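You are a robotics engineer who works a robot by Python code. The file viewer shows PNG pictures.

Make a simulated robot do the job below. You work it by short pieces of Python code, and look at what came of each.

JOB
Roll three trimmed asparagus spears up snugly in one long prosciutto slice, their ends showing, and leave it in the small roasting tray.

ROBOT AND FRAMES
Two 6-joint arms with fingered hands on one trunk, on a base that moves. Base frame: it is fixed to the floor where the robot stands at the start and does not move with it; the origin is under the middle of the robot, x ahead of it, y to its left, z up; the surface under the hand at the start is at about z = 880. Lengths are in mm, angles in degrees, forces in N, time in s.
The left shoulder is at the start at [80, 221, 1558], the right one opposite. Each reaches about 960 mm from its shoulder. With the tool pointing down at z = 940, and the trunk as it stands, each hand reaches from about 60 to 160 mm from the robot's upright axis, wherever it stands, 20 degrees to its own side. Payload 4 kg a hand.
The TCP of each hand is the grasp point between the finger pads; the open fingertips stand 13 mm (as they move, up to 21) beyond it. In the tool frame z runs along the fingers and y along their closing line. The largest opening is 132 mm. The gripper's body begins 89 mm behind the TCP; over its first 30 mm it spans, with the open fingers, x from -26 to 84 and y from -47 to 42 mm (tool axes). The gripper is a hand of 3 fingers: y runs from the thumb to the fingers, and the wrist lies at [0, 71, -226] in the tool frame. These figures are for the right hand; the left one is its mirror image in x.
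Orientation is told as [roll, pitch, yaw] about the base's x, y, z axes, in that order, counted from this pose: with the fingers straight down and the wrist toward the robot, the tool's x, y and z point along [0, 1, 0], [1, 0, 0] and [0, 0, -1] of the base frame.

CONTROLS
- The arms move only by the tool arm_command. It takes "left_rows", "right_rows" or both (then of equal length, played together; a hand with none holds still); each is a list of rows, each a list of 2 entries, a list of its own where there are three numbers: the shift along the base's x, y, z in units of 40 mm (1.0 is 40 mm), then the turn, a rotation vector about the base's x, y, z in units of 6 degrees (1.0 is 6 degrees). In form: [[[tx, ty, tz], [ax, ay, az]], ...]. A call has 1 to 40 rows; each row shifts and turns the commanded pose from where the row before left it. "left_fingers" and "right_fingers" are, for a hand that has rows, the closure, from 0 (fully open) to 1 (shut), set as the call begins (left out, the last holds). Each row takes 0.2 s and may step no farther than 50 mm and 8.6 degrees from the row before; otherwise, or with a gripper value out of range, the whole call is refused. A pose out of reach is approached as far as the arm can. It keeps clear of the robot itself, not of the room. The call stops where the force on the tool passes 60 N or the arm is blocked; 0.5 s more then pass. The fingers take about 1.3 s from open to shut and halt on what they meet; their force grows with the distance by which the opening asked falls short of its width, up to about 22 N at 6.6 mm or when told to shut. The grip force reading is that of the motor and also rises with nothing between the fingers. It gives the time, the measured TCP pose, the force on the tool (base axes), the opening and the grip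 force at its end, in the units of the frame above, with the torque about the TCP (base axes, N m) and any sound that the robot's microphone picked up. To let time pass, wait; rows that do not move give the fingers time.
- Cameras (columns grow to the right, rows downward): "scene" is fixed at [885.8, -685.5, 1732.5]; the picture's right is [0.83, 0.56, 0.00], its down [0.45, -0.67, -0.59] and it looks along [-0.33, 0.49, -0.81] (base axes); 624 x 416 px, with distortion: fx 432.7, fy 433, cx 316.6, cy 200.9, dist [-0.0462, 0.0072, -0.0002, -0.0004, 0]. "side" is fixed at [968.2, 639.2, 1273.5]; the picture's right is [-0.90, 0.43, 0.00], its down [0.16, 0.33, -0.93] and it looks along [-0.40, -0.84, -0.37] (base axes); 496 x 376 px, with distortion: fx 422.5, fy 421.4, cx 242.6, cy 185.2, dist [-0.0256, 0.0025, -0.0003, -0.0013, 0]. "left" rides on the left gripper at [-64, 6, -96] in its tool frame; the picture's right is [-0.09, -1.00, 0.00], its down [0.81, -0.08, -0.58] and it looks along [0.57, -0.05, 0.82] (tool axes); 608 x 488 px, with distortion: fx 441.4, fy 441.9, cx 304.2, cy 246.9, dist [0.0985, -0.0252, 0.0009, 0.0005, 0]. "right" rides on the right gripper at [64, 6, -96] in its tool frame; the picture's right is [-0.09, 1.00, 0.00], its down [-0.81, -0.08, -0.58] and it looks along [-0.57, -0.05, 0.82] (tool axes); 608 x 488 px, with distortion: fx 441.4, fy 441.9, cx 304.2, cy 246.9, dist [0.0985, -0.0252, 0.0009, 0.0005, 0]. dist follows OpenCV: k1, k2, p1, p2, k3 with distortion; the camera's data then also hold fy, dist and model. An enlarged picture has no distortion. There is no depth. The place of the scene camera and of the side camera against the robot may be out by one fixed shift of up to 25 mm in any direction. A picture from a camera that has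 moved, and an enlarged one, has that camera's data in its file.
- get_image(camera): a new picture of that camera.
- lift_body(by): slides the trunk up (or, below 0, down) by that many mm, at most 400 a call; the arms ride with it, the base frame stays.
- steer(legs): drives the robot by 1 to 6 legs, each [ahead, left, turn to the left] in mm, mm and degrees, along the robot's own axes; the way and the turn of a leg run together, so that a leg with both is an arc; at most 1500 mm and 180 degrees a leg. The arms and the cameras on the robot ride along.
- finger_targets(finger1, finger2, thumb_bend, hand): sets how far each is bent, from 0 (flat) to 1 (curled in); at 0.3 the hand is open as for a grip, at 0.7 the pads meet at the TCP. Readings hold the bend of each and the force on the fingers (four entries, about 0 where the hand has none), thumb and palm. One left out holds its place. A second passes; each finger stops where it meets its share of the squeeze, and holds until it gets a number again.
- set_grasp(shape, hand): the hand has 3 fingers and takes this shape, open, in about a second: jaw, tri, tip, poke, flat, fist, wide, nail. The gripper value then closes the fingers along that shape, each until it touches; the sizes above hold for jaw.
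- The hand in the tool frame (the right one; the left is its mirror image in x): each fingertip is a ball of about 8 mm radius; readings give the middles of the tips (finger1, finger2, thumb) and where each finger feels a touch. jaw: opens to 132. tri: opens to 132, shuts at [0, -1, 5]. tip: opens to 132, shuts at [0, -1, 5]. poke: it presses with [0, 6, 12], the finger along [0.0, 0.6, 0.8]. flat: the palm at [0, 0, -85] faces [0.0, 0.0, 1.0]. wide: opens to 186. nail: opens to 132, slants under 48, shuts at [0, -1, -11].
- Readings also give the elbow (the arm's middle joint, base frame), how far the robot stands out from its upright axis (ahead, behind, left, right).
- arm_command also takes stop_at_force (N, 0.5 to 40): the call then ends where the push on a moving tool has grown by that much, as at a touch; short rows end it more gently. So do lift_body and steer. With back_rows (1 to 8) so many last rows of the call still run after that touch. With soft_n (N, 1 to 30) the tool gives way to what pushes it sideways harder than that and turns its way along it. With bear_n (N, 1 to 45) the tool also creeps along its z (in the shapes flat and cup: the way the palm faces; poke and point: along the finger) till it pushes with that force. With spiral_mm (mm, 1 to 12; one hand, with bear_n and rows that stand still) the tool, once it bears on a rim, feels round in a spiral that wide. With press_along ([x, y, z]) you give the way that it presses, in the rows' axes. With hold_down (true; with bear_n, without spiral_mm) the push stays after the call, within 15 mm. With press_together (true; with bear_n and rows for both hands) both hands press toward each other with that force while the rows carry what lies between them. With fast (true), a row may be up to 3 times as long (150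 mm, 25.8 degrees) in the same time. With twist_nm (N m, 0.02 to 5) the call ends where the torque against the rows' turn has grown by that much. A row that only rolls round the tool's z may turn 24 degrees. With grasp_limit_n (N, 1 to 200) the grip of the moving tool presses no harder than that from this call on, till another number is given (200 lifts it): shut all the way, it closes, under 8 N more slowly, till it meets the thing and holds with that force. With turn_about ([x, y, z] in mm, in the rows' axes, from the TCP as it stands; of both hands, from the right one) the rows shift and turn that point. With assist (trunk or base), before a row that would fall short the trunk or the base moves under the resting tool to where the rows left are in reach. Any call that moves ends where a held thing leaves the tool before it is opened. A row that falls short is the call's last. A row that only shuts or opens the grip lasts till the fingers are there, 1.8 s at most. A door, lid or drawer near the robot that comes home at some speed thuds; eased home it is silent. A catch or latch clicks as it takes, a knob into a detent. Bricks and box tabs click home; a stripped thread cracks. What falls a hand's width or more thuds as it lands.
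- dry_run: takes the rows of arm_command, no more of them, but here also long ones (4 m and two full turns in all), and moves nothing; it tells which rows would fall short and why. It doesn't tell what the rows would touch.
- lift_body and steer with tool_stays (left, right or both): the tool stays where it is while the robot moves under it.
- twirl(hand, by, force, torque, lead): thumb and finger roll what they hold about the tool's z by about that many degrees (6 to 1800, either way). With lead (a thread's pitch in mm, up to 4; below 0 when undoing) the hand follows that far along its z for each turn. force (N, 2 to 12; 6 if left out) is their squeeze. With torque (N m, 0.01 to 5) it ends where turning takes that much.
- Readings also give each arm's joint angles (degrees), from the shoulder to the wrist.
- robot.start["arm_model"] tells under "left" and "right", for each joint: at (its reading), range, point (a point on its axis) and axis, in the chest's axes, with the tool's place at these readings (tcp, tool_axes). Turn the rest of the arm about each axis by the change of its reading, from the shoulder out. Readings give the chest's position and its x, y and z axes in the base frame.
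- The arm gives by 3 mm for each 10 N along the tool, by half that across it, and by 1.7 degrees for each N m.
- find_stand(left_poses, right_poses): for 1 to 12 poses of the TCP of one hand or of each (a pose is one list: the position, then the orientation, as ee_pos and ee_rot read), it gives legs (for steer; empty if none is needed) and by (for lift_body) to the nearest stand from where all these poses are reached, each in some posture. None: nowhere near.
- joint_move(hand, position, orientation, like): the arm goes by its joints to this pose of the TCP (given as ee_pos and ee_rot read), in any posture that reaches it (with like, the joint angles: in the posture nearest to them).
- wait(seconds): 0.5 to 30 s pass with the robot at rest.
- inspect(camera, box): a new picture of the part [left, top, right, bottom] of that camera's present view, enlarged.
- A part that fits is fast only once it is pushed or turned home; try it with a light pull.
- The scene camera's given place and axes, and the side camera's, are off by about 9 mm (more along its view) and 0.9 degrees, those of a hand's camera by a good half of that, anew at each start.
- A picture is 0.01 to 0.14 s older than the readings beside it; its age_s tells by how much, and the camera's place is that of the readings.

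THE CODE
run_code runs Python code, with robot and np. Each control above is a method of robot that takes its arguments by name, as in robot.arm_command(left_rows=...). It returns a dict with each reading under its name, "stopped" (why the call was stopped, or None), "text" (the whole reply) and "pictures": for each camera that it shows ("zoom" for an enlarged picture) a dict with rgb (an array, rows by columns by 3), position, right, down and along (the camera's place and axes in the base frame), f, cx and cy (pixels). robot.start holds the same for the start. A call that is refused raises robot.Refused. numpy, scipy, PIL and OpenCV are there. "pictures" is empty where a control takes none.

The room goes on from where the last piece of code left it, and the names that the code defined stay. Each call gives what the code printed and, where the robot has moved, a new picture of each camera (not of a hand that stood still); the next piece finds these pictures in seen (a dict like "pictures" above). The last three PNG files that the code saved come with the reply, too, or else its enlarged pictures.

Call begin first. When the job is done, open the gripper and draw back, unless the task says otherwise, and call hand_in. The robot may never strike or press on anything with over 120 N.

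Request:
begin()

```text
The code runs in /workdir/runs/start0.
clock: 0.0
left_ee_pos: [599.8, 221.5, 942.7]
left_ee_rot: [-0.1, 0.0, 0.0]
left_ft_force: [-0.4, 0.7, 1.2]
left_torque: [-0.01, 0.0, -0.01]
left_width: 132.1
left_finger_force: 0.2
left_shape: jaw
left_bend: [0.3, 0.3, 0.3]
left_finger forces: [0.0, 0.0, 0.1, 0.0, 0.0, 0.1]
left_fingertips: [[-12.3, 73.6, 4.5], [12.3, 74.3, 5.7], [0.6, -75.1, 4.2]]
left_joint angles: [0.0, 38.7, 0.0, 37.4, 0.0, -115.9, 0.0]
left_elbow: [345.3, 221.0, 1287.0]
right_ee_pos: [599.7, -220.6, 942.1]
right_ee_rot: [0.0, 0.1, 0.1]
right_ft_force: [-0.6, 0.2, 0.3]
right_torque: [0.01, -0.02, 0.01]
right_width: 131.7
right_finger_force: 0.0
right_shape: jaw
right_bend: [0.3, 0.3, 0.3]
right_finger forces: [0.0, 0.0, 0.0, 0.0, 0.0, 0.0]
right_fingertips: [[11.8, 74.6, 4.9], [-12.0, 74.1, 4.6], [-0.2, -75.3, 4.2]]
right_joint angles: [0.0, 38.8, 0.0, 37.3, 0.0, -115.9, 0.0]
right_elbow: [341.1, -220.1, 1289.3]
trunk travel left (down, up): [-811.0, 29.0]
robot x, y, heading: [2.5, 1.1, 0.1]
stands out: [726.0, 290.0, 292.0, 293.0]
chest position: [4.8, -0.3, 1558.2]
chest axes: [[1.0, 0.0, -0.0036], [0.0, 1.0, 0.0], [0.0036, 0.0, 1.0]]
at 0 s; pictures: scene, right, left, side
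```

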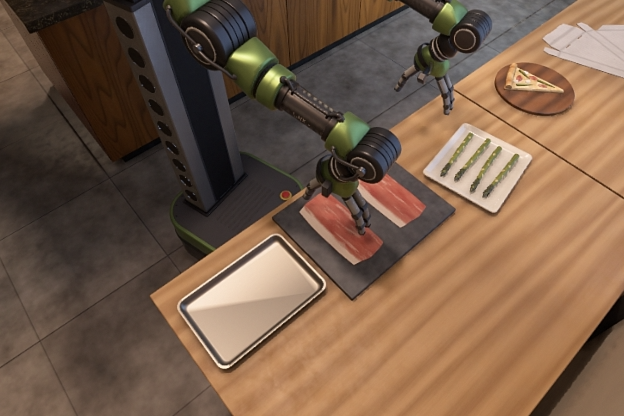

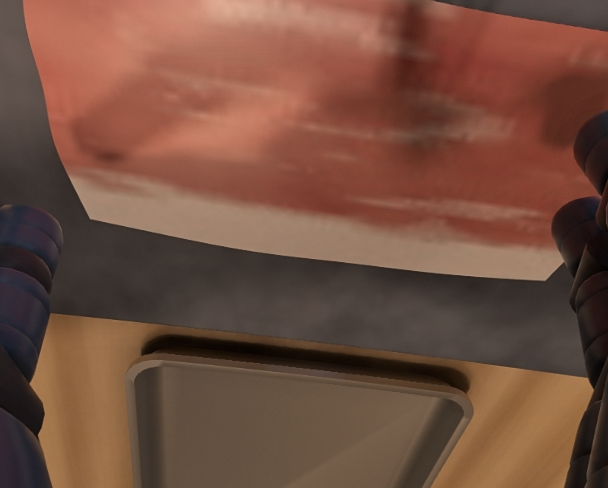

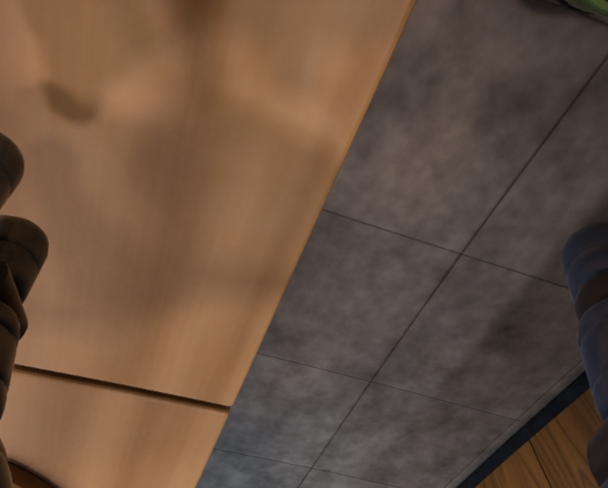

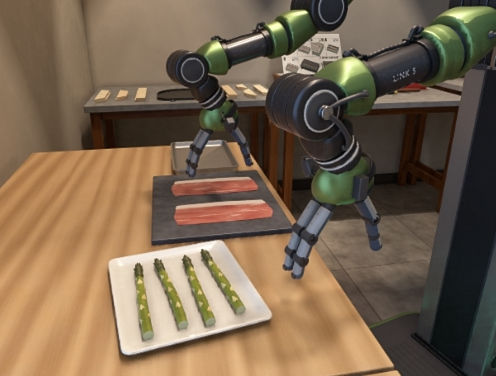

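```python
print(robot.start.keys())
for k,v in robot.start['pictures'].items():
    print(k,{a:(b if a!='rgb' else b.shape) for a,b in v.items()})
print(robot.start['arm_model'])
r=robot.inspect(camera='scene',box=[400,100,560,230])
r=robot.inspect(camera='scene',box=[260,140,470,310])
r=robot.inspect(camera='side',box=[90,130,310,370])
```

```text
dict_keys(['stopped', 'text', 'clock', 'left_ee_pos', 'left_ee_rot', 'left_ft_force', 'left_torque', 'left_width', 'left_finger_force', 'left_shape', 'left_bend', 'left_finger forces', 'left_fingertips', 'left_joint angles', 'left_elbow', 'right_ee_pos', 'right_ee_rot', 'right_ft_force', 'right_torque', 'right_width', 'right_finger_force', 'right_shape', 'right_bend', 'right_finger forces', 'right_fingertips', 'right_joint angles', 'right_elbow', 'trunk travel left (down, up)', 'robot x, y, heading', 'stands out', 'chest position', 'chest axes', 'pictures', 'arm_model'])
scene {'position': array([ 885.8, -685.5, 1732.5]), 'right': array([0.8296, 0.5584, 0.    ]), 'down': array([ 0.4519, -0.6712, -0.5876]), 'along': array([-0.3281,  0.4874, -0.8092]), 'f': 432.7, 'cx': 316.6, 'cy': 200.9, 'fy': 433.0, 'dist': array([-0.0462,  0.0072, -0.0002, -0.0004,  0.    ]), 'model': 'radial', 'age_s': 0.075, 'rgb': (416, 624, 3)}
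right {'position': array([ 606.4, -157.9, 1037.2]), 'right': array([ 9.956e-01, -9.420e-02, -3.000e-04]), 'down': array([-0.0769, -0.814 ,  0.5757]), 'along': array([-0.0545, -0.5731, -0.8177]), 'f': 441.4, 'cx': 304.2, 'cy': 246.9, 'fy': 441.9, 'dist': array([ 0.0985, -0.0252,  0.0009,  0.0005,  0.    ]), 'model': 'radial', 'age_s': 0.048, 'rgb': (488, 608, 3)}
left {'position': array([ 608.1,  158.1, 1038.8]), 'right': array([-9.956e-01, -9.360e-02,  2.000e-04]), 'down': array([-0.0765,  0.8147,  0.5747]), 'along': array([-0.0539,  0.5722, -0.8183]), 'f': 441.4, 'cx': 304.2, 'cy': 246.9, 'fy': 441.9, 'dist': array([ 0.0985, -0.0252,  0.0009,  0.0005,  0.    ]), 'model': 'radial', 'age_s': 0.035, 'rgb': (488, 608, 3)}
side {'position': array([ 968.2,  639.2, 1273.5]), 'right': array([-0.9018,  0.4321,  0.    ]), 'down': array([ 0.158 ,  0.3297, -0.9308]), 'along': array([-0.4022, -0.8394, -0.3656]), 'f': 422.5, 'cx': 242.6, 'cy': 185.2, 'fy': 421.4, 'dist': array([-0.0256,  0.0025, -0.0003, -0.0013,  0.    ]), 'model': 'radial', 'age_s': 0.081, 'rgb': (376, 496, 3)}
{'left': {'at': [0.0, 38.71, 0.0, 37.42, 0.01, -115.94, 0.02], 'range': [[-107.0, 107.0], [-66.0, 124.0], [0.0, 0.0], [2.0, 147.0], [-164.0, 164.0], [-115.0, 115.0], [-172.0, 172.0]], 'point': [[74.0, 220.8, 104.0], [74.4, 220.8, 0.4], [145.1, 220.8, -87.1], [339.5, 220.9, -267.5], [436.9, 220.9, -330.3], [662.8, 220.9, -385.2], [618.2, 220.9, -439.2]], 'axis': [[-0.0036, 0.0, 1.0], [0.0, -1.0, 0.0], [0.0, 0.0, 0.0], [0.0, -1.0, 0.0], [-0.9717, 0.0, 0.2363], [0.0001, -1.0, 0.0003], [0.6376, 0.0003, 0.7704]], 'slides': [False, False, False, False, False, False, False], 'tcp': [593.7, 220.8, -611.3], 'tool_axes': [[-0.0004, 1.0, 0.0], [1.0, 0.0004, 0.0068], [0.0068, 0.0, -1.0]]}, 'right': {'at': [0.0, 38.75, 0.0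, 37.33, 0.0, -115.94, 0.0], 'range': [[-107.0, 107.0], [-66.0, 124.0], [0.0, 0.0], [2.0, 147.0], [-164.0, 164.0], [-115.0, 115.0], [-172.0, 172.0]], 'point': [[74.0, -220.8, 104.0], [74.4, -220.8, 0.4], [145.1, -220.8, -87.1], [339.7, -220.8, -267.3], [437.0, -220.8, -330.1], [663.0, -220.8, -385.3], [618.3, -220.8, -439.2]], 'axis': [[0.0036, 0.0, -1.0], [0.0, -1.0, 0.0], [0.0, 0.0, 0.0], [0.0, -1.0, 0.0], [0.9715, 0.0, -0.2371], [0.0, -1.0, 0.0001], [-0.6382, 0.0, -0.7699]], 'slides': [False, False, False, False, False, False, False], 'tcp': [593.6, -220.8, -611.3], 'tool_axes': [[0.0, 1.0, -0.0001], [1.0, 0.0, 0.006], [0.006, -0.0001, -1.0]]}}
at 0 s; pictures: 002_zoom.png, 003_zoom.png, 004_zoom.png
```

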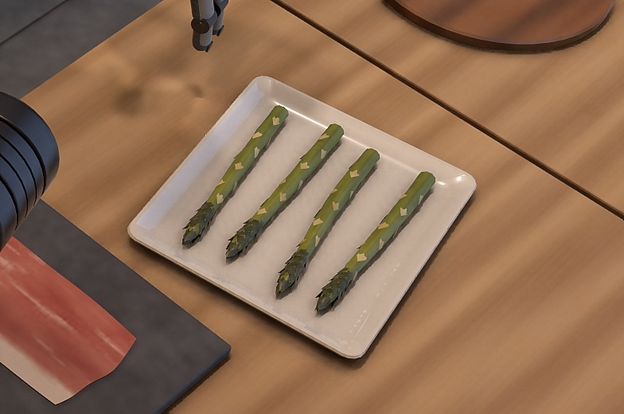

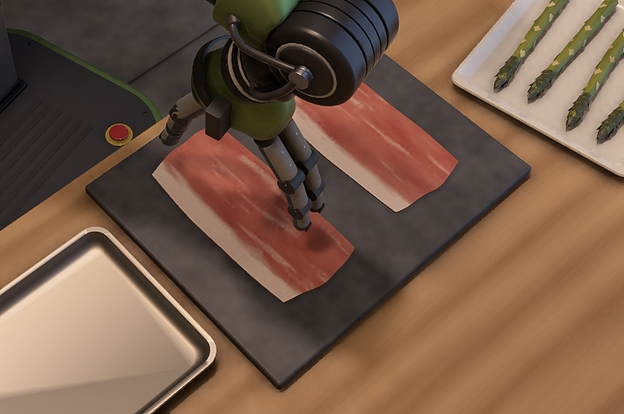

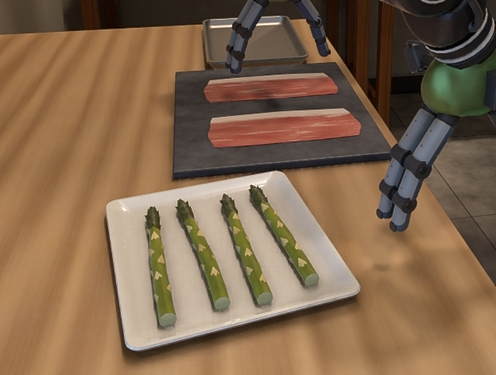

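```python
import cv2, json
from PIL import Image
from scipy.spatial.transform import Rotation as R
np.set_printoptions(precision=1,suppress=True)
def ray(p,u,v):
    f=p['f'];fy=p.get('fy',f)
    if p.get('dist') is not None and np.any(p['dist']):
        K=np.array([[f,0,p['cx']],[0,fy,p['cy']],[0,0,1]],float)
        x,y=cv2.undistortPoints(np.array([[[u,v]]],float),K,np.array(p['dist'],float))[0,0]
    else: x,y=(u-p['cx'])/f,(v-p['cy'])/fy
    d=np.array(p['along'])+x*np.array(p['right'])+y*np.array(p['down'])
    return np.array(p['position'],float),d/np.linalg.norm(d)
def onz(p,u,v,z):
    o,d=ray(p,u,v);return o+d*(z-o[2])/d[2]
def tri(*obs):
    A=np.zeros((3,3));b=np.zeros(3);rs=[ray(*o) for o in obs]
    for o,d in rs:
        M=np.eye(3)-np.outer(d,d);A+=M;b+=M@o
    x=np.linalg.solve(A,b)
    return x,[round(float(np.linalg.norm(np.cross(x-o,d))),1) for o,d in rs]
def proj(p,X):
    X=np.atleast_2d(np.array(X,float))-p['position']
    c=np.stack([X@p['right'],X@p['down'],X@p['along']],1)
    K=np.array([[p['f'],0,p['cx']],[0,p.get('fy',p['f']),p['cy']],[0,0,1]],float)
    dist=p.get('dist'); dist=np.zeros(5) if dist is None else np.array(dist,float)
    return cv2.projectPoints(c,np.zeros(3),np.zeros(3),K,dist)[0][:,0]
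S=robot.start['pictures']
print('slice1',[onz(S['scene'],u,v,880) for u,v in [(299.5,211),(355,263),(383,243),(318,190)]])
print('slice2',[onz(S['scene'],u,v,880) for u,v in [(401,227),(426,207)]])
print('board',[onz(S['scene'],u,v,880) for u,v in [(273,217),(353,299),(455,210)]])
print('tray',[onz(S['scene'],u,v,880) for u,v in [(277,233),(329,286),(224,372),(176,305)]])
print('plate',[onz(S['scene'],u,v,880) for u,v in [(423,172),(466,123),(533,156),(496,213)]])
print('spears',[onz(S['scene'],u,v,880) for u,v in [(442,177),(472,134),(455,181),(489,140),(471,192),(499,147),(484,198),(517,154)]])
print('r', [onz(S['right'],u,v,880) for u,v in [(90,218),(547,281),(50,312),(590,378)]])
print(tri((S['scene'],299.5,211),(S['right'],90,218)),tri((S['scene'],355,263),(S['right'],547,281)))
print(robot.start['text'])
```

```text
slice1 [array([ 522.9, -219.7,  880. ]), array([ 705.1, -265.1,  880. ]), array([ 731.8, -185.8,  880. ]), array([ 524.4, -142.4,  880. ])]
slice2 [array([ 745.9, -124.4,  880. ]), array([769.8, -39.4, 880. ])]
board [array([ 480.7, -268.9,  880. ]), array([ 745.3, -340. ,  880. ]), array([832. ,  -8.2, 880. ])]
tray [array([ 515.4, -299.2,  880. ]), array([ 687.4, -343.3,  880. ]), array([ 618.7, -604.5,  880. ]), array([ 446.7, -558.2,  880. ])]
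plate [array([715.6,  56.5, 880. ]), array([738.5, 288.9, 880. ]), array([936.7, 273.1, 880. ]), array([918.3,  39.2, 880. ])]
spears [array([763.2,  68.7, 880. ]), array([769.1, 257.4, 880. ]), array([796.2,  75.3, 880. ]), array([816.8, 262.3, 880. ]), array([843.5,  65.1, 880. ]), array([848.9, 252.6, 880. ]), array([877.5,  65.7, 880. ]), array([898.2, 255.6, 880. ])]
r [array([ 510.2, -245.5,  880. ]), array([ 702.3, -296.8,  880. ]), array([ 473.3, -294. ,  880. ]), array([ 736.7, -365.3,  880. ])]
(array([ 529.3, -231.5,  904.3]), [3.6, 3.6]) (array([ 700.7, -278.2,  896.3]), [9.3, 9.3])
clock: 0.0
left_ee_pos: [599.8, 221.5, 942.7]
left_ee_rot: [-0.1, 0.0, 0.0]
left_ft_force: [-0.4, 0.7, 1.2]
left_torque: [-0.01, 0.0, -0.01]
left_width: 132.1
left_finger_force: 0.2
left_shape: jaw
left_bend: [0.3, 0.3, 0.3]
left_finger forces: [0.0, 0.0, 0.1, 0.0, 0.0, 0.1]
left_fingertips: [[-12.3, 73.6, 4.5], [12.3, 74.3, 5.7], [0.6, -75.1, 4.2]]
left_joint angles: [0.0, 38.7, 0.0, 37.4, 0.0, -115.9, 0.0]
left_elbow: [345.3, 221.0, 1287.0]
right_ee_pos: [599.7, -220.6, 942.1]
right_ee_rot: [0.0, 0.1, 0.1]
right_ft_force: [-0.6, 0.2, 0.3]
right_torque: [0.01, -0.02, 0.01]
right_width: 131.7
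right_finger_force: 0.0
right_shape: jaw
right_bend: [0.3, 0.3, 0.3]
right_finger forces: [0.0, 0.0, 0.0, 0.0, 0.0, 0.0]
right_fingertips: [[11.8, 74.6, 4.9], [-12.0, 74.1, 4.6], [-0.2, -75.3, 4.2]]
right_joint angles: [0.0, 38.8, 0.0, 37.3, 0.0, -115.9, 0.0]
right_elbow: [341.1, -220.1, 1289.3]
trunk travel left (down, up): [-811.0, 29.0]
robot x, y, heading: [2.5, 1.1, 0.1]
stands out: [726.0, 290.0, 292.0, 293.0]
chest position: [4.8, -0.3, 1558.2]
chest axes: [[1.0, 0.0, -0.0036], [0.0, 1.0, 0.0], [0.0036, 0.0, 1.0]]
at 0 s; pictures: none, as the robot has not moved
```

```python
R0=np.array([[0,1,0],[1,0,0],[0,0,-1]],float).T
def rotm(rpy): return R.from_euler('xyz',rpy,degrees=True)
last=robot.start
def upd(r):
    global last
    if 'right_ee_pos' in r: last=r
    return r
def pose(h): return np.array(last[h+'_ee_pos'],float),np.array(last[h+'_ee_rot'],float)
def mkrows(p0,r0,p1,r1,step=30,astep=6,n=None):
    dp=np.array(p1,float)-p0
    rv=(rotm(r1)*rotm(r0).inv()).as_rotvec(degrees=True)
    if n is None: n=max(1,int(np.ceil(np.linalg.norm(dp)/step)),int(np.ceil(np.linalg.norm(rv)/astep)))
    return [[(dp/n/40).tolist(),(rv/n/6).tolist()] for _ in range(n)]
Z=[[0,0,0],[0,0,0]]
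def st(r=None,hands=('left','right')):
    r=r or last
    for h in hands:
        print(h,'pos',np.array(r[h+'_ee_pos']),'rot',np.array(r[h+'_ee_rot']),'F',np.array(r[h+'_ft_force']),'w',r[h+'_width'],'gf',r[h+'_finger_force'],'ff',r[h+'_finger forces'])
    if r.get('stopped'): print('STOPPED',r['stopped'])
def go(h,p=None,rot=None,step=30,astep=6,fingers=None,hold=0,quiet=False,**kw):
    p0,r0=pose(h)
    p=p0 if p is None else p; rot=r0 if rot is None else rot
    rows=mkrows(p0,r0,p,rot,step,astep)+[Z]*hold
    while rows:
        a={h+'_rows':rows[:40]}
        if fingers is not None: a[h+'_fingers']=fingers
        r=upd(robot.arm_command(**a,**kw)); rows=rows[40:]
        if r['stopped']: break
    if not quiet or r['stopped']: st(r,(h,))
    return r
def go2(pl,rl,pr,rr,step=30,astep=6,hold=0,**kw):
    a=mkrows(*pose('left'),pl,rl,step,astep);b=mkrows(*pose('right'),pr,rr,step,astep)
    n=max(len(a),len(b))
    r=upd(robot.arm_command(left_rows=mkrows(*pose('left'),pl,rl,n=n)+[Z]*hold,right_rows=mkrows(*pose('right'),pr,rr,n=n)+[Z]*hold,**kw));st(r);return r
def snap(c):
    r=robot.get_image(camera=c); return r['pictures'][c]
def save(p,name):
    Image.fromarray(np.asarray(p['rgb'] if isinstance(p,dict) else p).astype(np.uint8)).save(name)
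r=go2([720,221,1080],[0,0,0],[620,-100,1080],[0,0,0])
print(r['text'])
V={}
V['r1']=snap('right');V['l1']=snap('left')
```

```text
left pos [618.9 221.  963.2] rot [-0.1  0.1  0. ] F [-0.2  0.2 -0.1] w 132.1 gf 0.1 ff [0.1, 0.0, 0.0, 0.0, 0.1, 0.1]
right pos [ 600.6 -218.3  943.4] rot [0.  0.1 0.1] F [-1.1 -0.1  0. ] w 131.7 gf 0.0 ff [0.0, 0.1, 0.0, 0.0, 0.0, 0.0]
clock: 0.9
left_ee_pos: [618.9, 221.0, 963.2]
left_ee_rot: [-0.1, 0.1, 0.0]
left_ft_force: [-0.2, 0.2, -0.1]
left_torque: [0.03, 0.02, 0.04]
left_width: 132.1
left_finger_force: 0.1
left_shape: jaw
left_bend: [0.3, 0.3, 0.3]
left_finger forces: [0.1, 0.0, 0.0, 0.0, 0.1, 0.1]
left_fingertips: [[-12.3, 73.6, 4.5], [12.3, 74.3, 5.7], [0.6, -75.1, 4.2]]
left_joint angles: [0.1, 42.6, 0.0, 33.7, 0.0, -116.2, 0.0]
left_elbow: [361.9, 222.3, 1308.2]
right_ee_pos: [600.6, -218.3, 943.4]
right_ee_rot: [0.0, 0.1, 0.1]
right_ft_force: [-1.1, -0.1, 0.0]
right_torque: [0.01, 0.01, 0.01]
right_width: 131.7
right_finger_force: 0.0
right_shape: jaw
right_bend: [0.3, 0.3, 0.3]
right_finger forces: [0.0, 0.1, 0.0, 0.0, 0.0, 0.0]
right_fingertips: [[11.8, 74.6, 4.9], [-12.0, 74.1, 4.6], [-0.2, -75.3, 4.2]]
right_joint angles: [-0.2, 39.1, 0.0, 37.0, 0.1, -116.0, 0.2]
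right_elbow: [344.1, -219.2, 1290.5]
right hand out of reach, approached as far as the arm can: row 1 (row 1: joint 5 at its end (1 is at the shoulder); short by 24.0 mm and 0.0 degrees)
left joints allow a turn about the tool's z of: [170.0, -170.0]
right joints allow a turn about the tool's z of: [170.0, -170.0]
trunk travel left (down, up): [-811.0, 29.0]
robot x, y, heading: [2.5, 1.1, 0.1]
stands out: [744.0, 290.0, 293.0, 293.0]
chest position: [4.8, -0.3, 1558.2]
chest axes: [[1.0, 0.0, -0.0035], [0.0, 1.0, 0.0], [0.0035, 0.0, 1.0]]
at 1 s; pictures: scene, left, side
```

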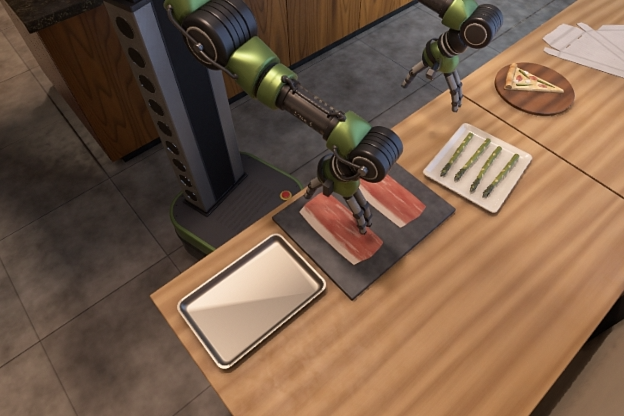

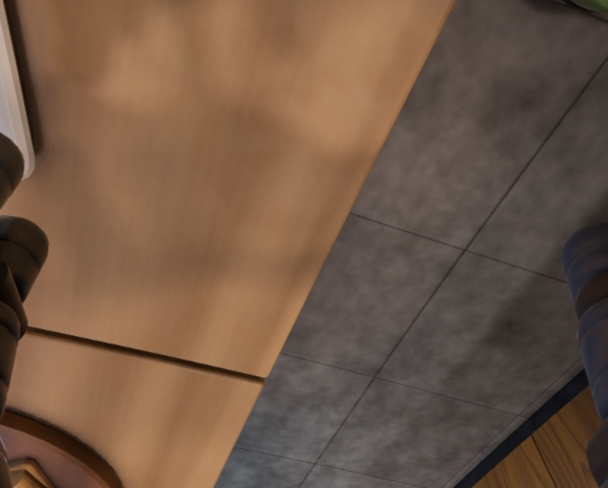

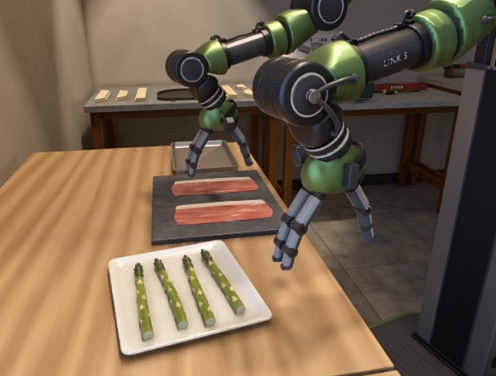

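```python
from scipy.optimize import least_squares
AM=robot.start['arm_model']
IDX=[0,1,3,4,5,6]
def fk(h,q,chest=None,pts=False):
    m=AM[h];Rm=np.eye(3);t=np.zeros(3);P=[]
    for i in range(7):
        if i==2: continue
        ax=np.array(m['axis'][i]);ax=ax/np.linalg.norm(ax);p=np.array(m['point'][i])
        P.append(Rm@p+t)
        Ri=R.from_rotvec(ax*np.radians(q[i]-m['at'][i])).as_matrix()
        t=t+Rm@(p-Ri@p);Rm=Rm@Ri
    C=np.array(last['chest axes']).T;c=np.array(last['chest position'] if chest is None else chest)
    pos=c+C@(Rm@np.array(m['tcp'])+t);Rt=C@Rm@np.array(m['tool_axes']).T
    if pts: return pos,Rt,[c+C@p for p in P]
    return pos,Rt
def toolR(rpy): return rotm(rpy).as_matrix()@R0
def rpy_of(Rt): return R.from_matrix(Rt@R0.T).as_euler('xyz',degrees=True)
def ik(h,p,rpy,q0=None,chest=None):
    m=AM[h];q0=np.array(last[h+'_joint angles'] if q0 is None else q0,float)
    lo=np.array([m['range'][i][0] for i in IDX]);hi=np.array([m['range'][i][1] for i in IDX])
    Rt=toolR(rpy) if np.ndim(rpy)==1 else rpy
    def f(x):
        q=np.zeros(7);q[IDX]=x;a,b=fk(h,q,chest)
        return np.r_[a-p,3*R.from_matrix(b@Rt.T).as_rotvec(degrees=True)]
    s=least_squares(f,np.clip(q0[IDX],lo+.01,hi-.01),bounds=(lo,hi),max_nfev=60)
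    q=np.zeros(7);q[IDX]=s.x
    return q,np.linalg.norm(s.fun)
def iks(h,p,rpy,chest=None):
    out=[]
    for a in (-120,-40,40,120):
        for b in (-60,60):
            for c in (-120,0,120):
                q,e=ik(h,p,rpy,[0,30,0,60,a,b,c],chest)
                if e<2 and not any(np.abs(q-o).max()<3 for o in out): out.append(q)
    return out
for h in ('left','right'):
    a,b=fk(h,last[h+'_joint angles']);print(a,rpy_of(b),pose(h))
import time;t=time.time()
for p,r_ in [([620,-200,900],[0,0,0]),([620,-200,900],[0,-20,0]),([620,-200,900],[0,0,90]),([620,-200,900],[0,0,-90]),([620,-200,900],[0,0,170]),([800,160,900],[0,0,0]),([800,160,900],[0,0,170])]:
    print(p,r_,iks('right',np.array(p),r_))
print(time.time()-t)
```

```text
[614.  221.4 964.4] [-0.  -0.1  0.1] (array([618.9, 221. , 963.2]), array([-0.1,  0.1,  0. ]))
[ 597.8 -219.2  946.6] [-0.  -0.1  0. ] (array([ 600.6, -218.3,  943.4]), array([0. , 0.1, 0.1]))
[620, -200, 900] [0, 0, 0] []
[620, -200, 900] [0, -20, 0] [array([ -2.3,  26.7,   0. ,  52. ,   0.8, -98.7,   2.3])]
[620, -200, 900] [0, 0, 90] [array([ -9.6,  32.3,   0. ,  40.7, -39.7, -83.1, -71.8]), array([ -9.6,  32.3,   0. ,  40.7, 140.3,  83.1, 108.2])]
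[620, -200, 900] [0, 0, -90] [array([   5.2,   30.7,    0. ,   43.4, -139.6,   81.2, -104.2]), array([  5.2,  30.7,   0. ,  43.4,  40.4, -81.2,  75.8])]
[620, -200, 900] [0, 0, 170] [array([  -4.1,   15.7,    0. ,   66.8,  -13. ,  -44.1, -159.8])]
[800, 160, 900] [0, 0, 0] []
[800, 160, 900] [0, 0, 170] []
9.751973152160645
at 1 s; pictures: none, as the robot has not moved
```

```python
r=go2([660,200,1000],[0,-25,0],[610,-200,980],[0,-25,0])
r=go2([720,60,1030],[0,-25,0],[600,-130,1040],[0,-25,0])
print([l for l in r['text'].split('\n') if 'reach' in l or 'joint' in l])
V['r1']=snap('right');V['l1']=snap('left')
```

```text
left pos [619. 221. 963.] rot [-0.1  0.1  0. ] F [-0.9  0.5 -0.4] w 132.1 gf 0.0 ff [0.0, 0.0, 0.0, 0.0, 0.0, 0.0]
right pos [ 602.5 -218.1  943.8] rot [-0.2 -0.4  0. ] F [-0.1  0.6 -0.1] w 131.7 gf 0.1 ff [0.0, 0.0, 0.0, 0.1, 0.1, 0.1]
left pos [632.8 199.2 971.2] rot [ 0.1 -3.3  0.1] F [ 0.1 -0.6  0.5] w 132.1 gf 0.0 ff [0.1, 0.0, 0.0, 0.0, 0.0, 0.0]
right pos [ 602.1 -216.4  944.3] rot [-0.1 -0.4  0. ] F [-0.1 -1.  -0.1] w 131.7 gf 0.0 ff [0.0, 0.0, 0.1, 0.0, 0.0, 0.0]
['left_joint angles: [-2.1, 41.6, 0.0, 37.8, 1.3, -115.8, 2.5]', 'right_joint angles: [-0.4, 38.6, 0.0, 38.0, 0.1, -116.0, 0.4]', 'right hand out of reach, approached as far as the arm can: row 1 (row 1: joint 5 at its end (1 is at the shoulder); short by 18.0 mm and 3.0 degrees)', "left joints allow a turn about the tool's z of: [170.0, -170.0]", "right joints allow a turn about the tool's z of: [170.0, -170.0]"]
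at 2 s; pictures: scene, left, side
```

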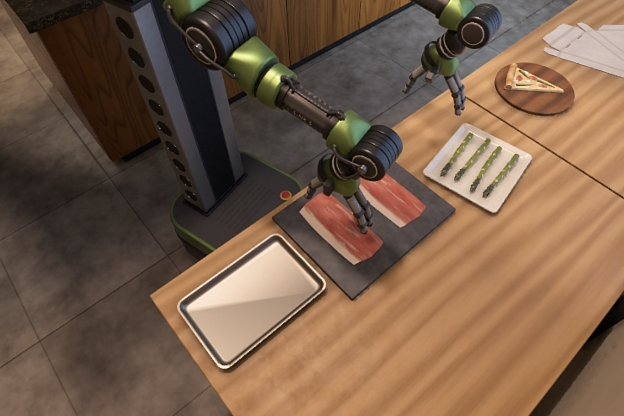

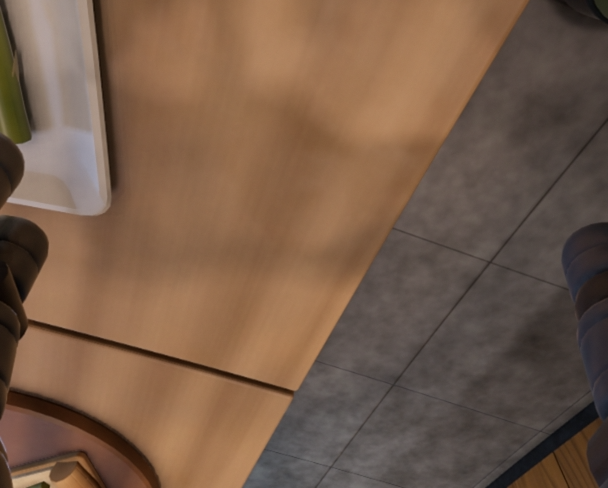

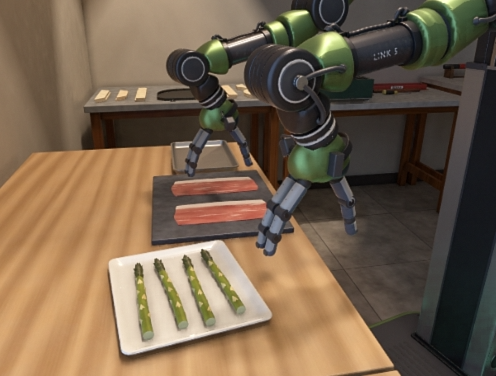

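```python
def chk(h,wps,q0=None,chest=None,n=5,verbose=True,start=None):
    p0,r0=pose(h) if start is None else start
    q=np.array(last[h+'_joint angles']) if q0 is None else q0
    worst=0
    for p1,r1 in wps:
        p1=np.array(p1,float);rv=(rotm(r1)*rotm(r0).inv()).as_rotvec()
        es=[]
        for s in np.linspace(0,1,n+1)[1:]:
            Rt=(R.from_rotvec(rv*s)*rotm(r0)).as_matrix()@R0
            q,e=ik(h,np.array(p0)+(p1-p0)*s,Rt,q,chest);es.append(e)
        if verbose: print(h,p1,r1,'q',q[IDX],'err',np.array(es))
        worst=max(worst,max(es));p0,r0=p1,r1
    return q,worst
def dry(h,wps):
    p0,r0=pose(h);rows=[]
    for p1,r1 in wps:
        rows+=mkrows(np.array(p0,float),r0,p1,r1,60,15);p0,r0=p1,r1
    r=robot.dry_run(**{h+'_rows':rows});print(r['text'])
for wps in ([([605,-218,945],[0,0,60]),([620,-200,1020],[0,0,90])],[([605,-218,945],[0,0,-60]),([620,-200,1020],[0,0,-90])],[([680,-218,945],[0,-20,0]),([700,-130,1030],[0,-30,0])]):
    chk('right',wps);dry('right',wps)
```

```text
right [ 605. -218.  945.] [0, 0, 60] q [  -6.5   32.4   48.5  -32.3 -104.9  -55.2] err [0. 0. 0. 0. 0.]
right [ 620. -200. 1020.] [0, 0, 90] q [  -9.6   27.1   69.9  -40.3 -101.5  -87.1] err [0. 0. 0. 0. 0.]
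every row is in reach
right fingertips at the last pose, as now bent (base frame): [[608.0, -128.0, 1018.0], [632.0, -128.0, 1018.0], [620.0, -277.0, 1018.0]]
right [ 605. -218.  945.] [0, 0, -60] q [   5.9   32.3   48.8   32.6 -104.6   55.8] err [0. 0. 0. 0. 0.]
right [ 620. -200. 1020.] [0, 0, -90] q [  5.2  26.1  71.5  40.4 -99.1  90.9] err [0. 0. 0. 0. 0.]
every row is in reach
right fingertips at the last pose, as now bent (base frame): [[632.0, -276.0, 1018.0], [608.0, -276.0, 1018.0], [620.0, -127.0, 1018.0]]
right [ 680. -218.  945.] [0, -20, 0] q [ -0.3  38.5  39.7   0.1 -98.2   0.3] err [0. 0. 0. 0. 0.]
right [ 700. -130. 1030.] [0, -30, 0] q [  -9.1   32.3   63.9    1.6 -106.1    9.4] err [0. 0. 0. 0. 0.]
every row is in reach
right fingertips at the last pose, as now bent (base frame): [[766.0, -120.0, 1065.0], [766.0, -144.0, 1065.0], [637.0, -132.0, 991.0]]
at 2 s; pictures: scene, side
```

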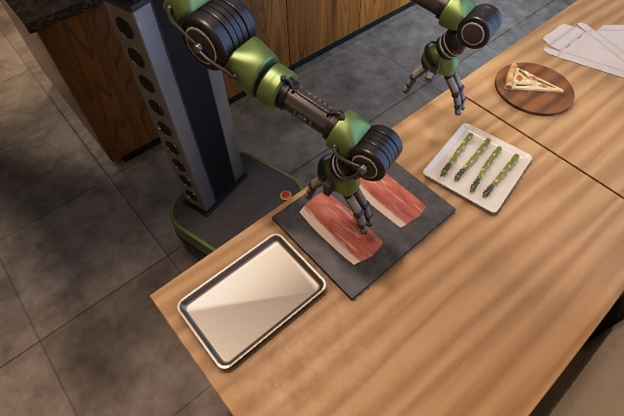

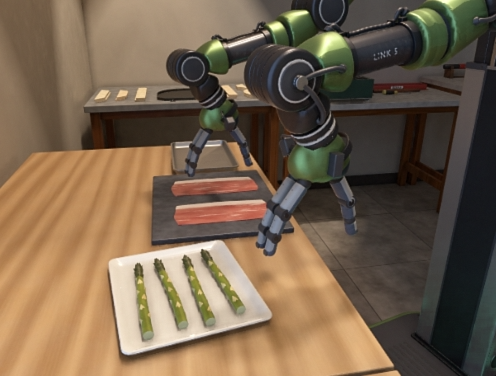

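```python
chk('left',[([640,200,975],[0,0,-60]),([720,160,1010],[0,0,-90])])
r=go2([640,200,975],[0,0,-60],[605,-218,945],[0,0,60])
r=go2([720,160,1010],[0,0,-90],[570,-170,1020],[0,0,90])
print([l for l in r['text'].split('\n') if 'reach' in l or 'joint' in l])
V['r1']=snap('right');V['l1']=snap('left')
```

```text
left [640. 200. 975.] [0, 0, -60] q [  -7.8   40.3   39.8  -31.7 -104.9  -53.6] err [0. 0. 0. 0. 0.]
left [ 720.  160. 1010.] [0, 0, -90] q [-11.5  57.8  12.1 -39.6 -80.5 -67.9] err [0.  0.  0.  1.6 5.2]
left pos [638.4 200.1 975.5] rot [  0.   -0.1 -59.8] F [-1.1  0.2  0. ] w 132.1 gf 0.0 ff [0.0, 0.0, 0.0, 0.0, 0.0, 0.1]
right pos [ 605.9 -220.4  949.1] rot [ 0.4 -0.2 59.9] F [ 0.   0.6 -0.1] w 131.7 gf 0.1 ff [0.1, 0.1, 0.0, 0.0, 0.1, 0.1]
left pos [ 709.7  164.7 1003.9] rot [ -0.3  -0.1 -85.8] F [ 0.4  0.3 -0.1] w 132.1 gf 0.0 ff [0.0, 0.1, 0.0, 0.0, 0.0, 0.0]
right pos [ 568.  -171.7 1019.4] rot [-0.3  0.3 90.2] F [-0.6  0.1 -0.8] w 131.7 gf 0.0 ff [0.0, 0.0, 0.1, 0.1, 0.1, 0.0]
['left_joint angles: [-11.3, 57.3, 0.0, 12.4, -38.4, -84.0, -65.5]', 'left hand out of reach, approached as far as the arm can: row 6 (row 6: the arm is stretched; short by 15.0 mm and 4.0 degrees)', 'right_joint angles: [-14.2, 18.6, 0.0, 83.1, -41.3, -107.6, -86.7]', "left joints allow a turn about the tool's z of: [90.0, 0.0]", "right joints allow a turn about the tool's z of: [10.0, -90.0]"]
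at 8 s; pictures: scene, right, left, side
```

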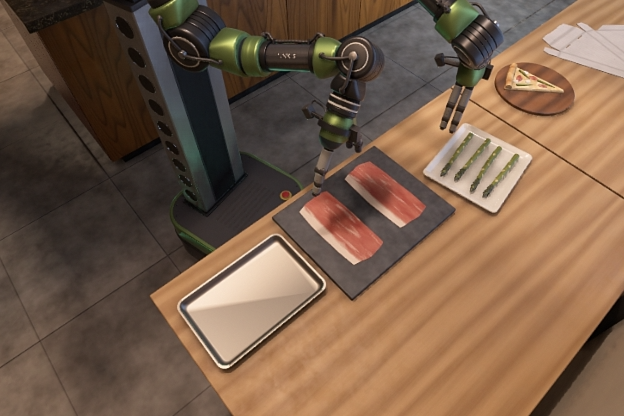

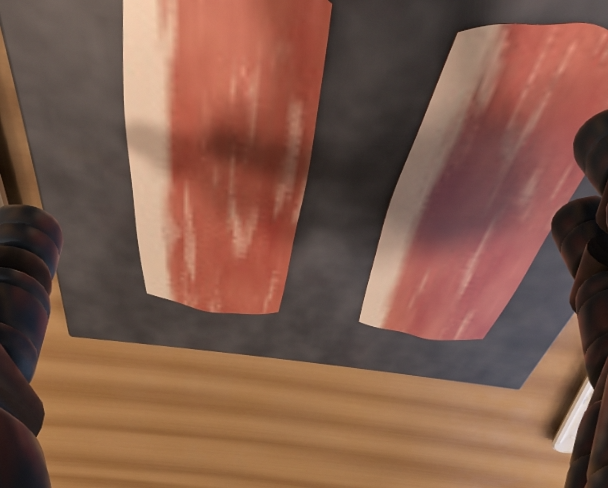

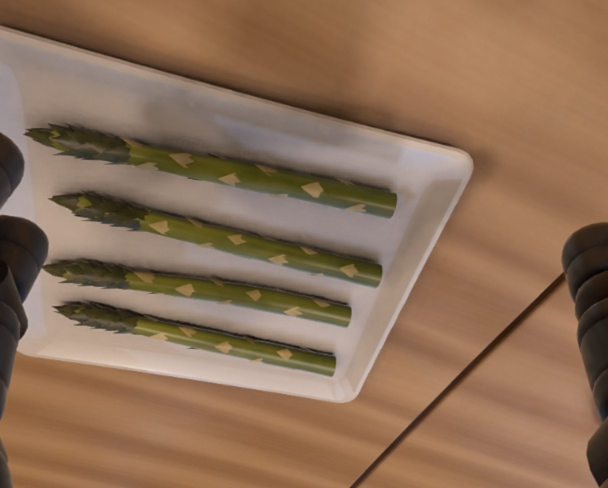

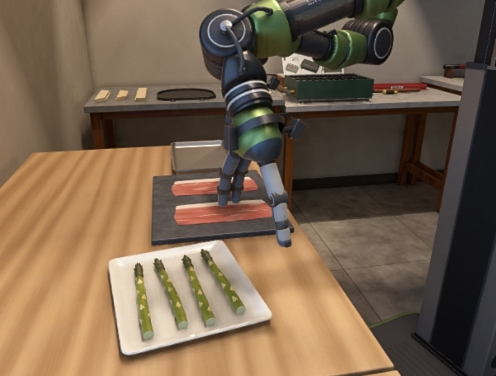

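```python
print('far fat corner', tri((S['right'],547,281),(V['r1'],147,293)))
print('board far right', tri((S['scene'],353,298),(V['r1'],70,336)), 'far left',tri((S['scene'],455,210),(V['r1'],521,388),(S['side'],151.5,240)))
r=go('right',[560,-120,1020],[0,0,90])
V['r2']=snap('right');save(V['r2'],'r2.png')
r=go('right',[520,-170,1000],[0,10,80])
V['r3']=snap('right');save(V['r3'],'r3.png')
r=go('left',[660,130,1000],[0,0,-90])
V['l2']=snap('left');save(V['l2'],'l2.png')
```

```text
far fat corner (array([ 698.9, -292.7,  882.6]), [1.8, 1.8])
board far right (array([ 737.6, -348.6,  886.3]), [10.8, 10.8]) far left (array([825.4, -25.6, 897. ]), [8.3, 15.0, 11.3])
right pos [ 561.6 -116.9 1020.4] rot [ 0.1  0.  90.2] F [0.4 0.3 0.1] w 131.7 gf 0.0 ff [0.0, 0.0, 0.1, 0.1, 0.0, 0.1]
right pos [ 525.6 -165.3 1000.5] rot [-0.1  8.  81.3] F [-0.2  0.2  0.9] w 131.7 gf 0.0 ff [0.1, 0.0, 0.0, 0.0, 0.0, 0.1]
left pos [ 656.4  130.1 1001.6] rot [  0.2  -0.1 -90.3] F [ 0.8 -0.2 -0.6] w 132.1 gf 0.1 ff [0.1, 0.1, 0.0, 0.0, 0.1, 0.0]
at 11 s; pictures: scene, right, left, side, r2.png, r3.png, l2.png
```

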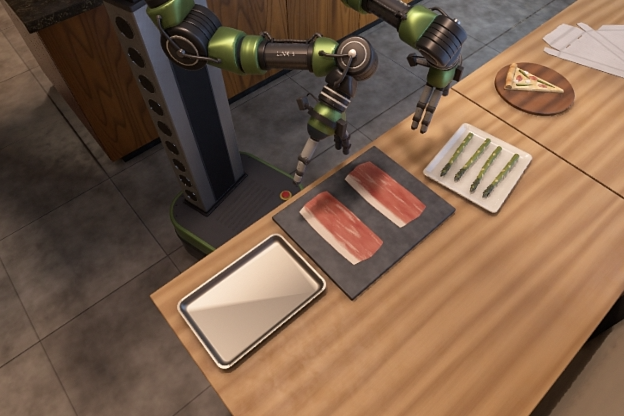

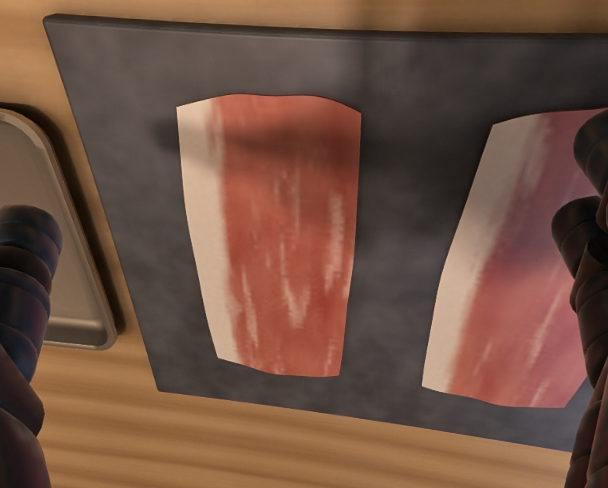

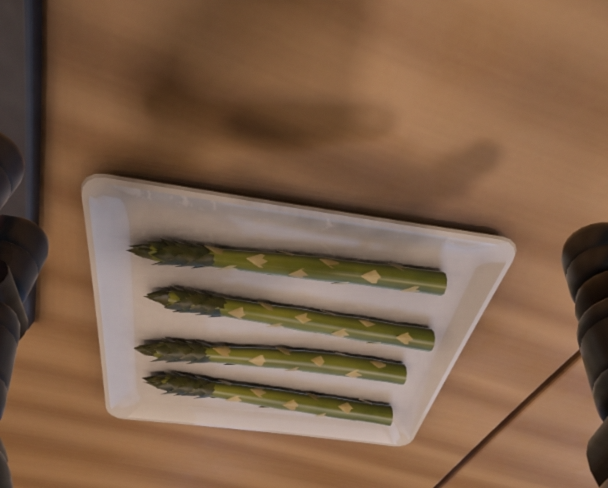

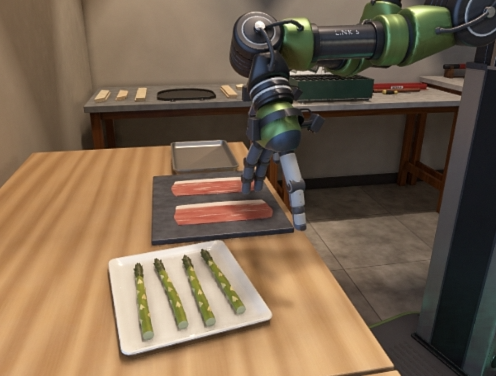

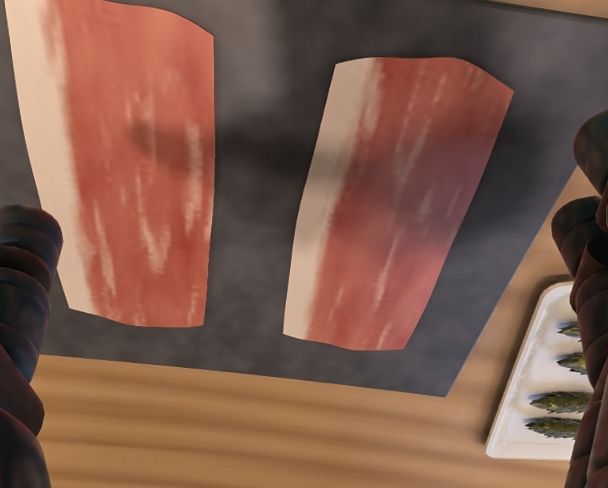

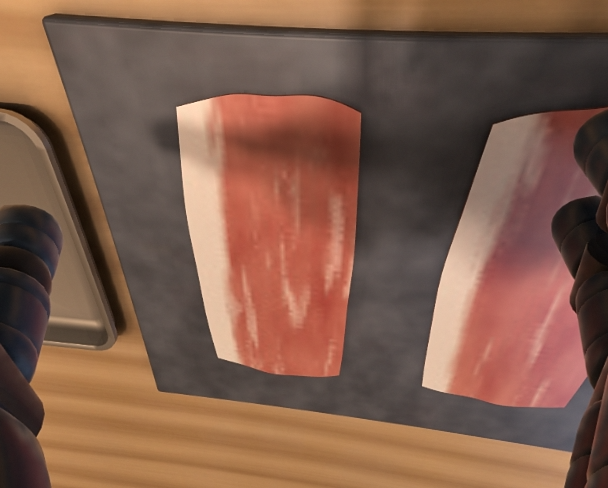

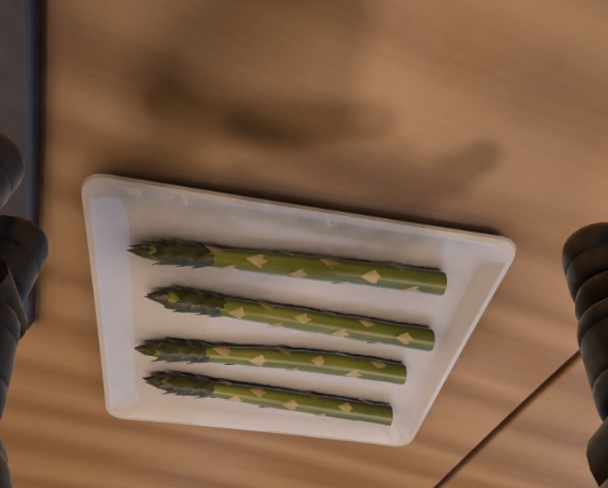

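```python
r1,r2,r3,l1,l2=[V[k] for k in ('r1','r2','r3','l1','l2')]
print('A near fat',tri((S['right'],90,218),(r3,177,107)))
print('A near lean',tri((r1,331,2),(r2,214,36),(r3,361,113)))
print('A far fat',tri((S['right'],547,281),(r1,147,293),(r2,70,308),(r3,218,357)))
print('A far lean',tri((r1,279,312),(r2,204,325),(r3,340,375)))
print('B near fat',tri((r1,457,33),(r2,335,64),(r3,493,124)))
print('B near lean',onz(r2,514,91,881))
print('B far fat',tri((r1,360,321),(r2,284,334),(r3,422,385)))
print('B far lean',tri((r1,484,339),(r2,404,349),(r3,564,407)))
print('board', onz(r3,45,18,881),onz(r3,159,391,881),onz(r2,447,396,881),onz(r1,521,388,881),onz(r1,70,336,881))
tips1=[(25,131),(50,198),(44,267),(54,308)];tips2=[(127,249),(146,295),(134,347),(143,378)]
b1=[(395,205),(381,275),(350,316),(335,366)];b2=[(446,284),(433,340),(406,374),(392,415)]
for i in range(4):
    print(i,tri((l1,*tips1[i]),(l2,*tips2[i])),tri((l1,*b1[i]),(l2,*b2[i])))
    print('   ',onz(l1,*tips1[i],882),onz(l1,*b1[i],882))
```

```text
A near fat (array([ 514.6, -242.1,  887.4]), [0.7, 0.7])
A near lean (array([ 532.5, -155.6,  892.3]), [0.7, 0.1, 0.8])
A far fat (array([ 698.3, -292.6,  882.3]), [2.4, 1.2, 1.8, 0.7])
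A far lean (array([ 713.8, -201.3,  891.8]), [0.7, 0.8, 0.7])
B near fat (array([ 549. , -100.8,  893.9]), [0.6, 0.7, 0.9])
B near lean [574.  -11.2 881. ]
B far fat (array([ 727.1, -146.5,  892.2]), [0.2, 0.3, 0.2])
B far lean (array([747.4, -61.7, 895. ]), [0.6, 0.8, 0.3])
board [ 467.5 -290.5  881. ] [ 735.6 -359.3  881. ] [820.6 -22.2 881. ] [822.5 -19.4 881. ] [ 733.4 -358.9  881. ]
0 (array([743.9,  40.2, 898.5]), [1.3, 1.3]) (array([750.3, 218.2, 901.4]), [0.8, 0.8])
    [750.9  32.2 882. ] [760.  225.1 882. ]
1 (array([778.3,  45.4, 897.3]), [0.6, 0.6]) (array([796.9, 223.4, 900.1]), [1.1, 1.1])
    [787.7  37.8 882. ] [809.8 230.6 882. ]
2 (array([831.3,  30.7, 890.3]), [1.3, 1.3]) (array([831.8, 213.6, 899.3]), [0.7, 0.7])
    [837.3  27.2 882. ] [847.2 219.3 882. ]
3 (array([861.5,  33.3, 891.9]), [0.7, 0.7]) (array([882.6, 214.8, 895.6]), [0.8, 0.8])
    [870.8  28.3 882. ] [897.6 219.4 882. ]
at 11 s; pictures: none, as the robot has not moved
```

```python
sc=snap('scene')
print('table edge',[onz(sc,u,v,880) for u,v in [(150,296),(270,213),(380,139),(452,89)]])
print('base',[onz(sc,u,v,z) for z in (150,250) for u,v in [(286,195),(304,190),(215,250),(240,152)]])
print('edge hand', onz(S['left'],415,0,880),onz(S['left'],230,405,880))
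r=robot.inspect(camera='scene',box=[150,110,350,280])
r=robot.inspect(camera='side',box=[280,170,496,376])
print(last['text'])
```

```text
table edge [array([ 386.6, -575. ,  880. ]), array([ 467.8, -263.7,  880. ]), array([567.1,  97. , 880. ]), array([646.6, 403.6, 880. ])]
base [array([109.7, 217.3, 150. ]), array([161.4, 286.7, 150. ]), array([  33.1, -180.5,  150. ]), array([-235.7,  303.8,  150. ]), array([158.7, 160.2, 250. ]), array([207.2, 225.3, 250. ]), array([  87. , -212.4,  250. ]), array([-164.8,  241.3,  250. ])]
edge hand [572.3 173.2 880. ] [629.8 383.7 880. ]
clock: 10.9
left_ee_pos: [656.4, 130.1, 1001.6]
left_ee_rot: [0.2, -0.1, -90.3]
left_ft_force: [0.8, -0.2, -0.6]
left_torque: [-0.01, 0.01, -0.04]
left_width: 132.1
left_finger_force: 0.1
left_shape: jaw
left_bend: [0.3, 0.3, 0.3]
left_finger forces: [0.1, 0.1, 0.0, 0.0, 0.1, 0.0]
left_fingertips: [[-12.3, 73.6, 4.5], [12.3, 74.3, 5.7], [0.6, -75.1, 4.2]]
left_joint angles: [-15.7, 36.6, 0.0, 51.7, -38.7, -98.3, -76.6]
left_elbow: [324.5, 146.6, 1275.2]
right_ee_pos: [525.6, -165.3, 1000.6]
right_ee_rot: [-0.1, 8.0, 81.4]
right_ft_force: [-0.8, -0.4, -0.4]
right_torque: [0.01, 0.02, 0.03]
right_width: 131.7
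right_finger_force: 0.1
right_shape: jaw
right_bend: [0.3, 0.3, 0.3]
right_finger forces: [0.0, 0.0, 0.0, 0.0, 0.0, 0.0]
right_fingertips: [[11.8, 74.6, 4.9], [-12.0, 74.1, 4.6], [-0.2, -75.3, 4.2]]
right_joint angles: [-18.9, 16.0, 0.0, 81.9, -47.0, -115.5, -76.9]
right_elbow: [212.4, -173.4, 1205.4]
left joints allow a turn about the tool's z of: [90.0, -40.0]
trunk travel left (down, up): [-811.0, 29.0]
robot x, y, heading: [2.5, 1.1, 0.1]
stands out: [703.0, 290.0, 309.0, 312.0]
chest position: [5.0, -0.4, 1556.0]
chest axes: [[1.0, 0.0, -0.0029], [0.0, 1.0, 0.0002], [0.0029, -0.0002, 1.0]]
at 11 s; pictures: 031_zoom.png, 032_zoom.png
```

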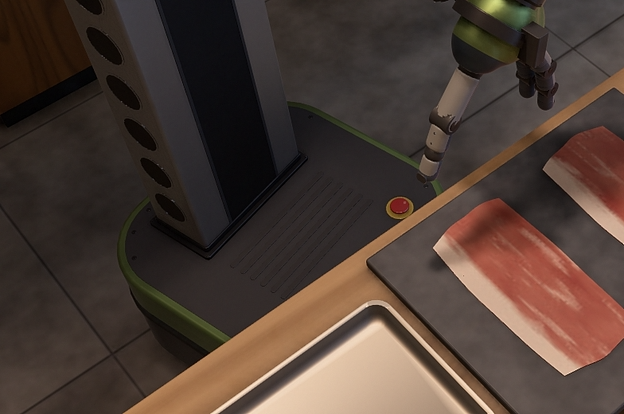

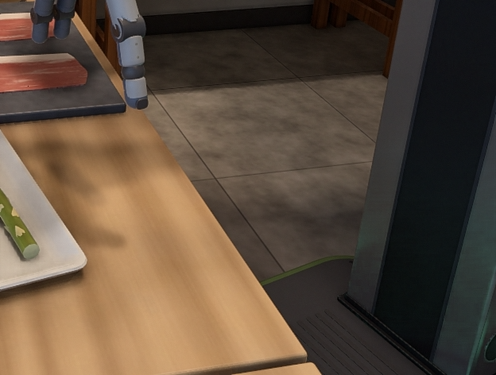

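```python
def rod(ax,a):
    K=np.array([[0,-ax[2],ax[1]],[ax[2],0,-ax[0]],[-ax[1],ax[0],0]]);return np.eye(3)+np.sin(a)*K+(1-np.cos(a))*K@K
MM={h:dict(ax=[np.array(AM[h]['axis'][i])/np.linalg.norm(AM[h]['axis'][i]) for i in IDX],p=[np.array(AM[h]['point'][i]) for i in IDX],at=np.array(AM[h]['at'])[IDX],lo=np.array(AM[h]['range'])[IDX,0],hi=np.array(AM[h]['range'])[IDX,1],tcp=np.array(AM[h]['tcp']),T=R.from_matrix(np.array(AM[h]['tool_axes']).T).as_matrix()) for h in AM}
def fkc(h,x):
    m=MM[h];Rm=np.eye(3);t=np.zeros(3);P=[];A=[]
    for i in range(6):
        P.append(Rm@m['p'][i]+t);A.append(Rm@m['ax'][i])
        Ri=rod(m['ax'][i],np.radians(x[i]-m['at'][i]));t=t+Rm@(m['p'][i]-Ri@m['p'][i]);Rm=Rm@Ri
    return Rm@m['tcp']+t,Rm@m['T'],np.array(P),np.array(A)
def ikc(h,p,Rt,x0,it=40):
    m=MM[h];x=np.array(x0,float)
    for k in range(it):
        a,b,P,A=fkc(h,x)
        e=np.r_[p-a,200*cv2.Rodrigues(Rt@b.T)[0][:,0]]
        if np.linalg.norm(e)<.2: break
        J=np.vstack([np.cross(A,a-P).T,200*A.T])
        d=np.degrees(np.linalg.solve(J.T@J+25*np.eye(6),J.T@e))
        d*=min(1,20/np.abs(d).max());x=np.clip(x+d,m['lo'],m['hi'])
    return x,np.linalg.norm(e)
# in the chest frame (robot square to the board)
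def Rp(pitch,yaw,roll=0): return (R.from_euler('x',roll,degrees=True)*R.from_euler('y',pitch,degrees=True)*R.from_euler('z',yaw,degrees=True)).as_matrix()@R0
for H in (1558,1480,1400):
  for X in (400,480,560):
    for y in (-65,0):
      out=[]
      for sg in (-1,1):
        x,e=ikc('right',np.array([X,y,905-H]),Rp(0,180),[-20,0,90,-20,-45,-150]);q0=x.copy();ok=None
        for pt in range(0,91,5):
            x,e=ikc('right',np.array([X,y,905-H]),Rp(sg*pt,180),x)
            if e>2:break
            ok=sg*pt
        out.append(ok)
      print(H,X,y,out,q0)
```

```text
1558 400 -65 [-80, 65] [ -31.6  -12.3   99.5  -24.3  -54.5 -140. ]
1558 400 0 [-75, 60] [ -41.1   -6.4   94.1  -29.3  -59.1 -130.1]
1558 480 -65 [-80, 50] [ -25.1   -1.5   89.   -20.1  -52.2 -147.6]
1558 480 0 [-75, 45] [ -33.5    3.4   83.4  -25.6  -54.9 -137.6]
1558 560 -65 [-70, 35] [ -20.7   10.2   74.9  -17.5  -48.5 -152. ]
1558 560 0 [-65, 30] [ -28.1   14.9   68.6  -23.3  -49.6 -142. ]
1480 400 -65 [-90, 75] [ -31.6  -12.8  113.   -21.4  -66.4 -145.8]
1480 400 0 [-90, 70] [ -41.    -6.8  107.5  -26.5  -70.6 -136.8]
1480 480 -65 [-90, 60] [ -25.    -2.   102.5  -17.5  -64.5 -152.6]
1480 480 0 [-90, 55] [ -33.5    2.8   97.1  -22.6  -66.9 -143.7]
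1480 560 -65 [-90, 45] [ -20.6    9.3   89.1  -14.9  -61.3 -156.6]
1480 560 0 [-85, 40] [ -28.1   13.5   83.5  -19.9  -62.2 -148.1]
1400 400 -65 [-90, 50] [ -31.6  -10.3  124.4  -19.9  -79.4 -150.9]
1400 400 0 [-90, 60] [ -41.    -4.4  118.7  -25.   -82.9 -142.9]
1400 480 -65 [-90, 70] [ -25.     0.4  113.5  -16.1  -77.3 -156.6]
1400 480 0 [-90, 65] [ -33.5    5.   108.1  -21.1  -79.1 -148.9]
1400 560 -65 [-90, 55] [ -20.6   11.2  100.2  -13.6  -73.9 -160. ]
1400 560 0 [-90, 50] [ -28.1   15.1   94.8  -18.2  -74.4 -152.6]
at 11 s; pictures: none, as the robot has not moved
```

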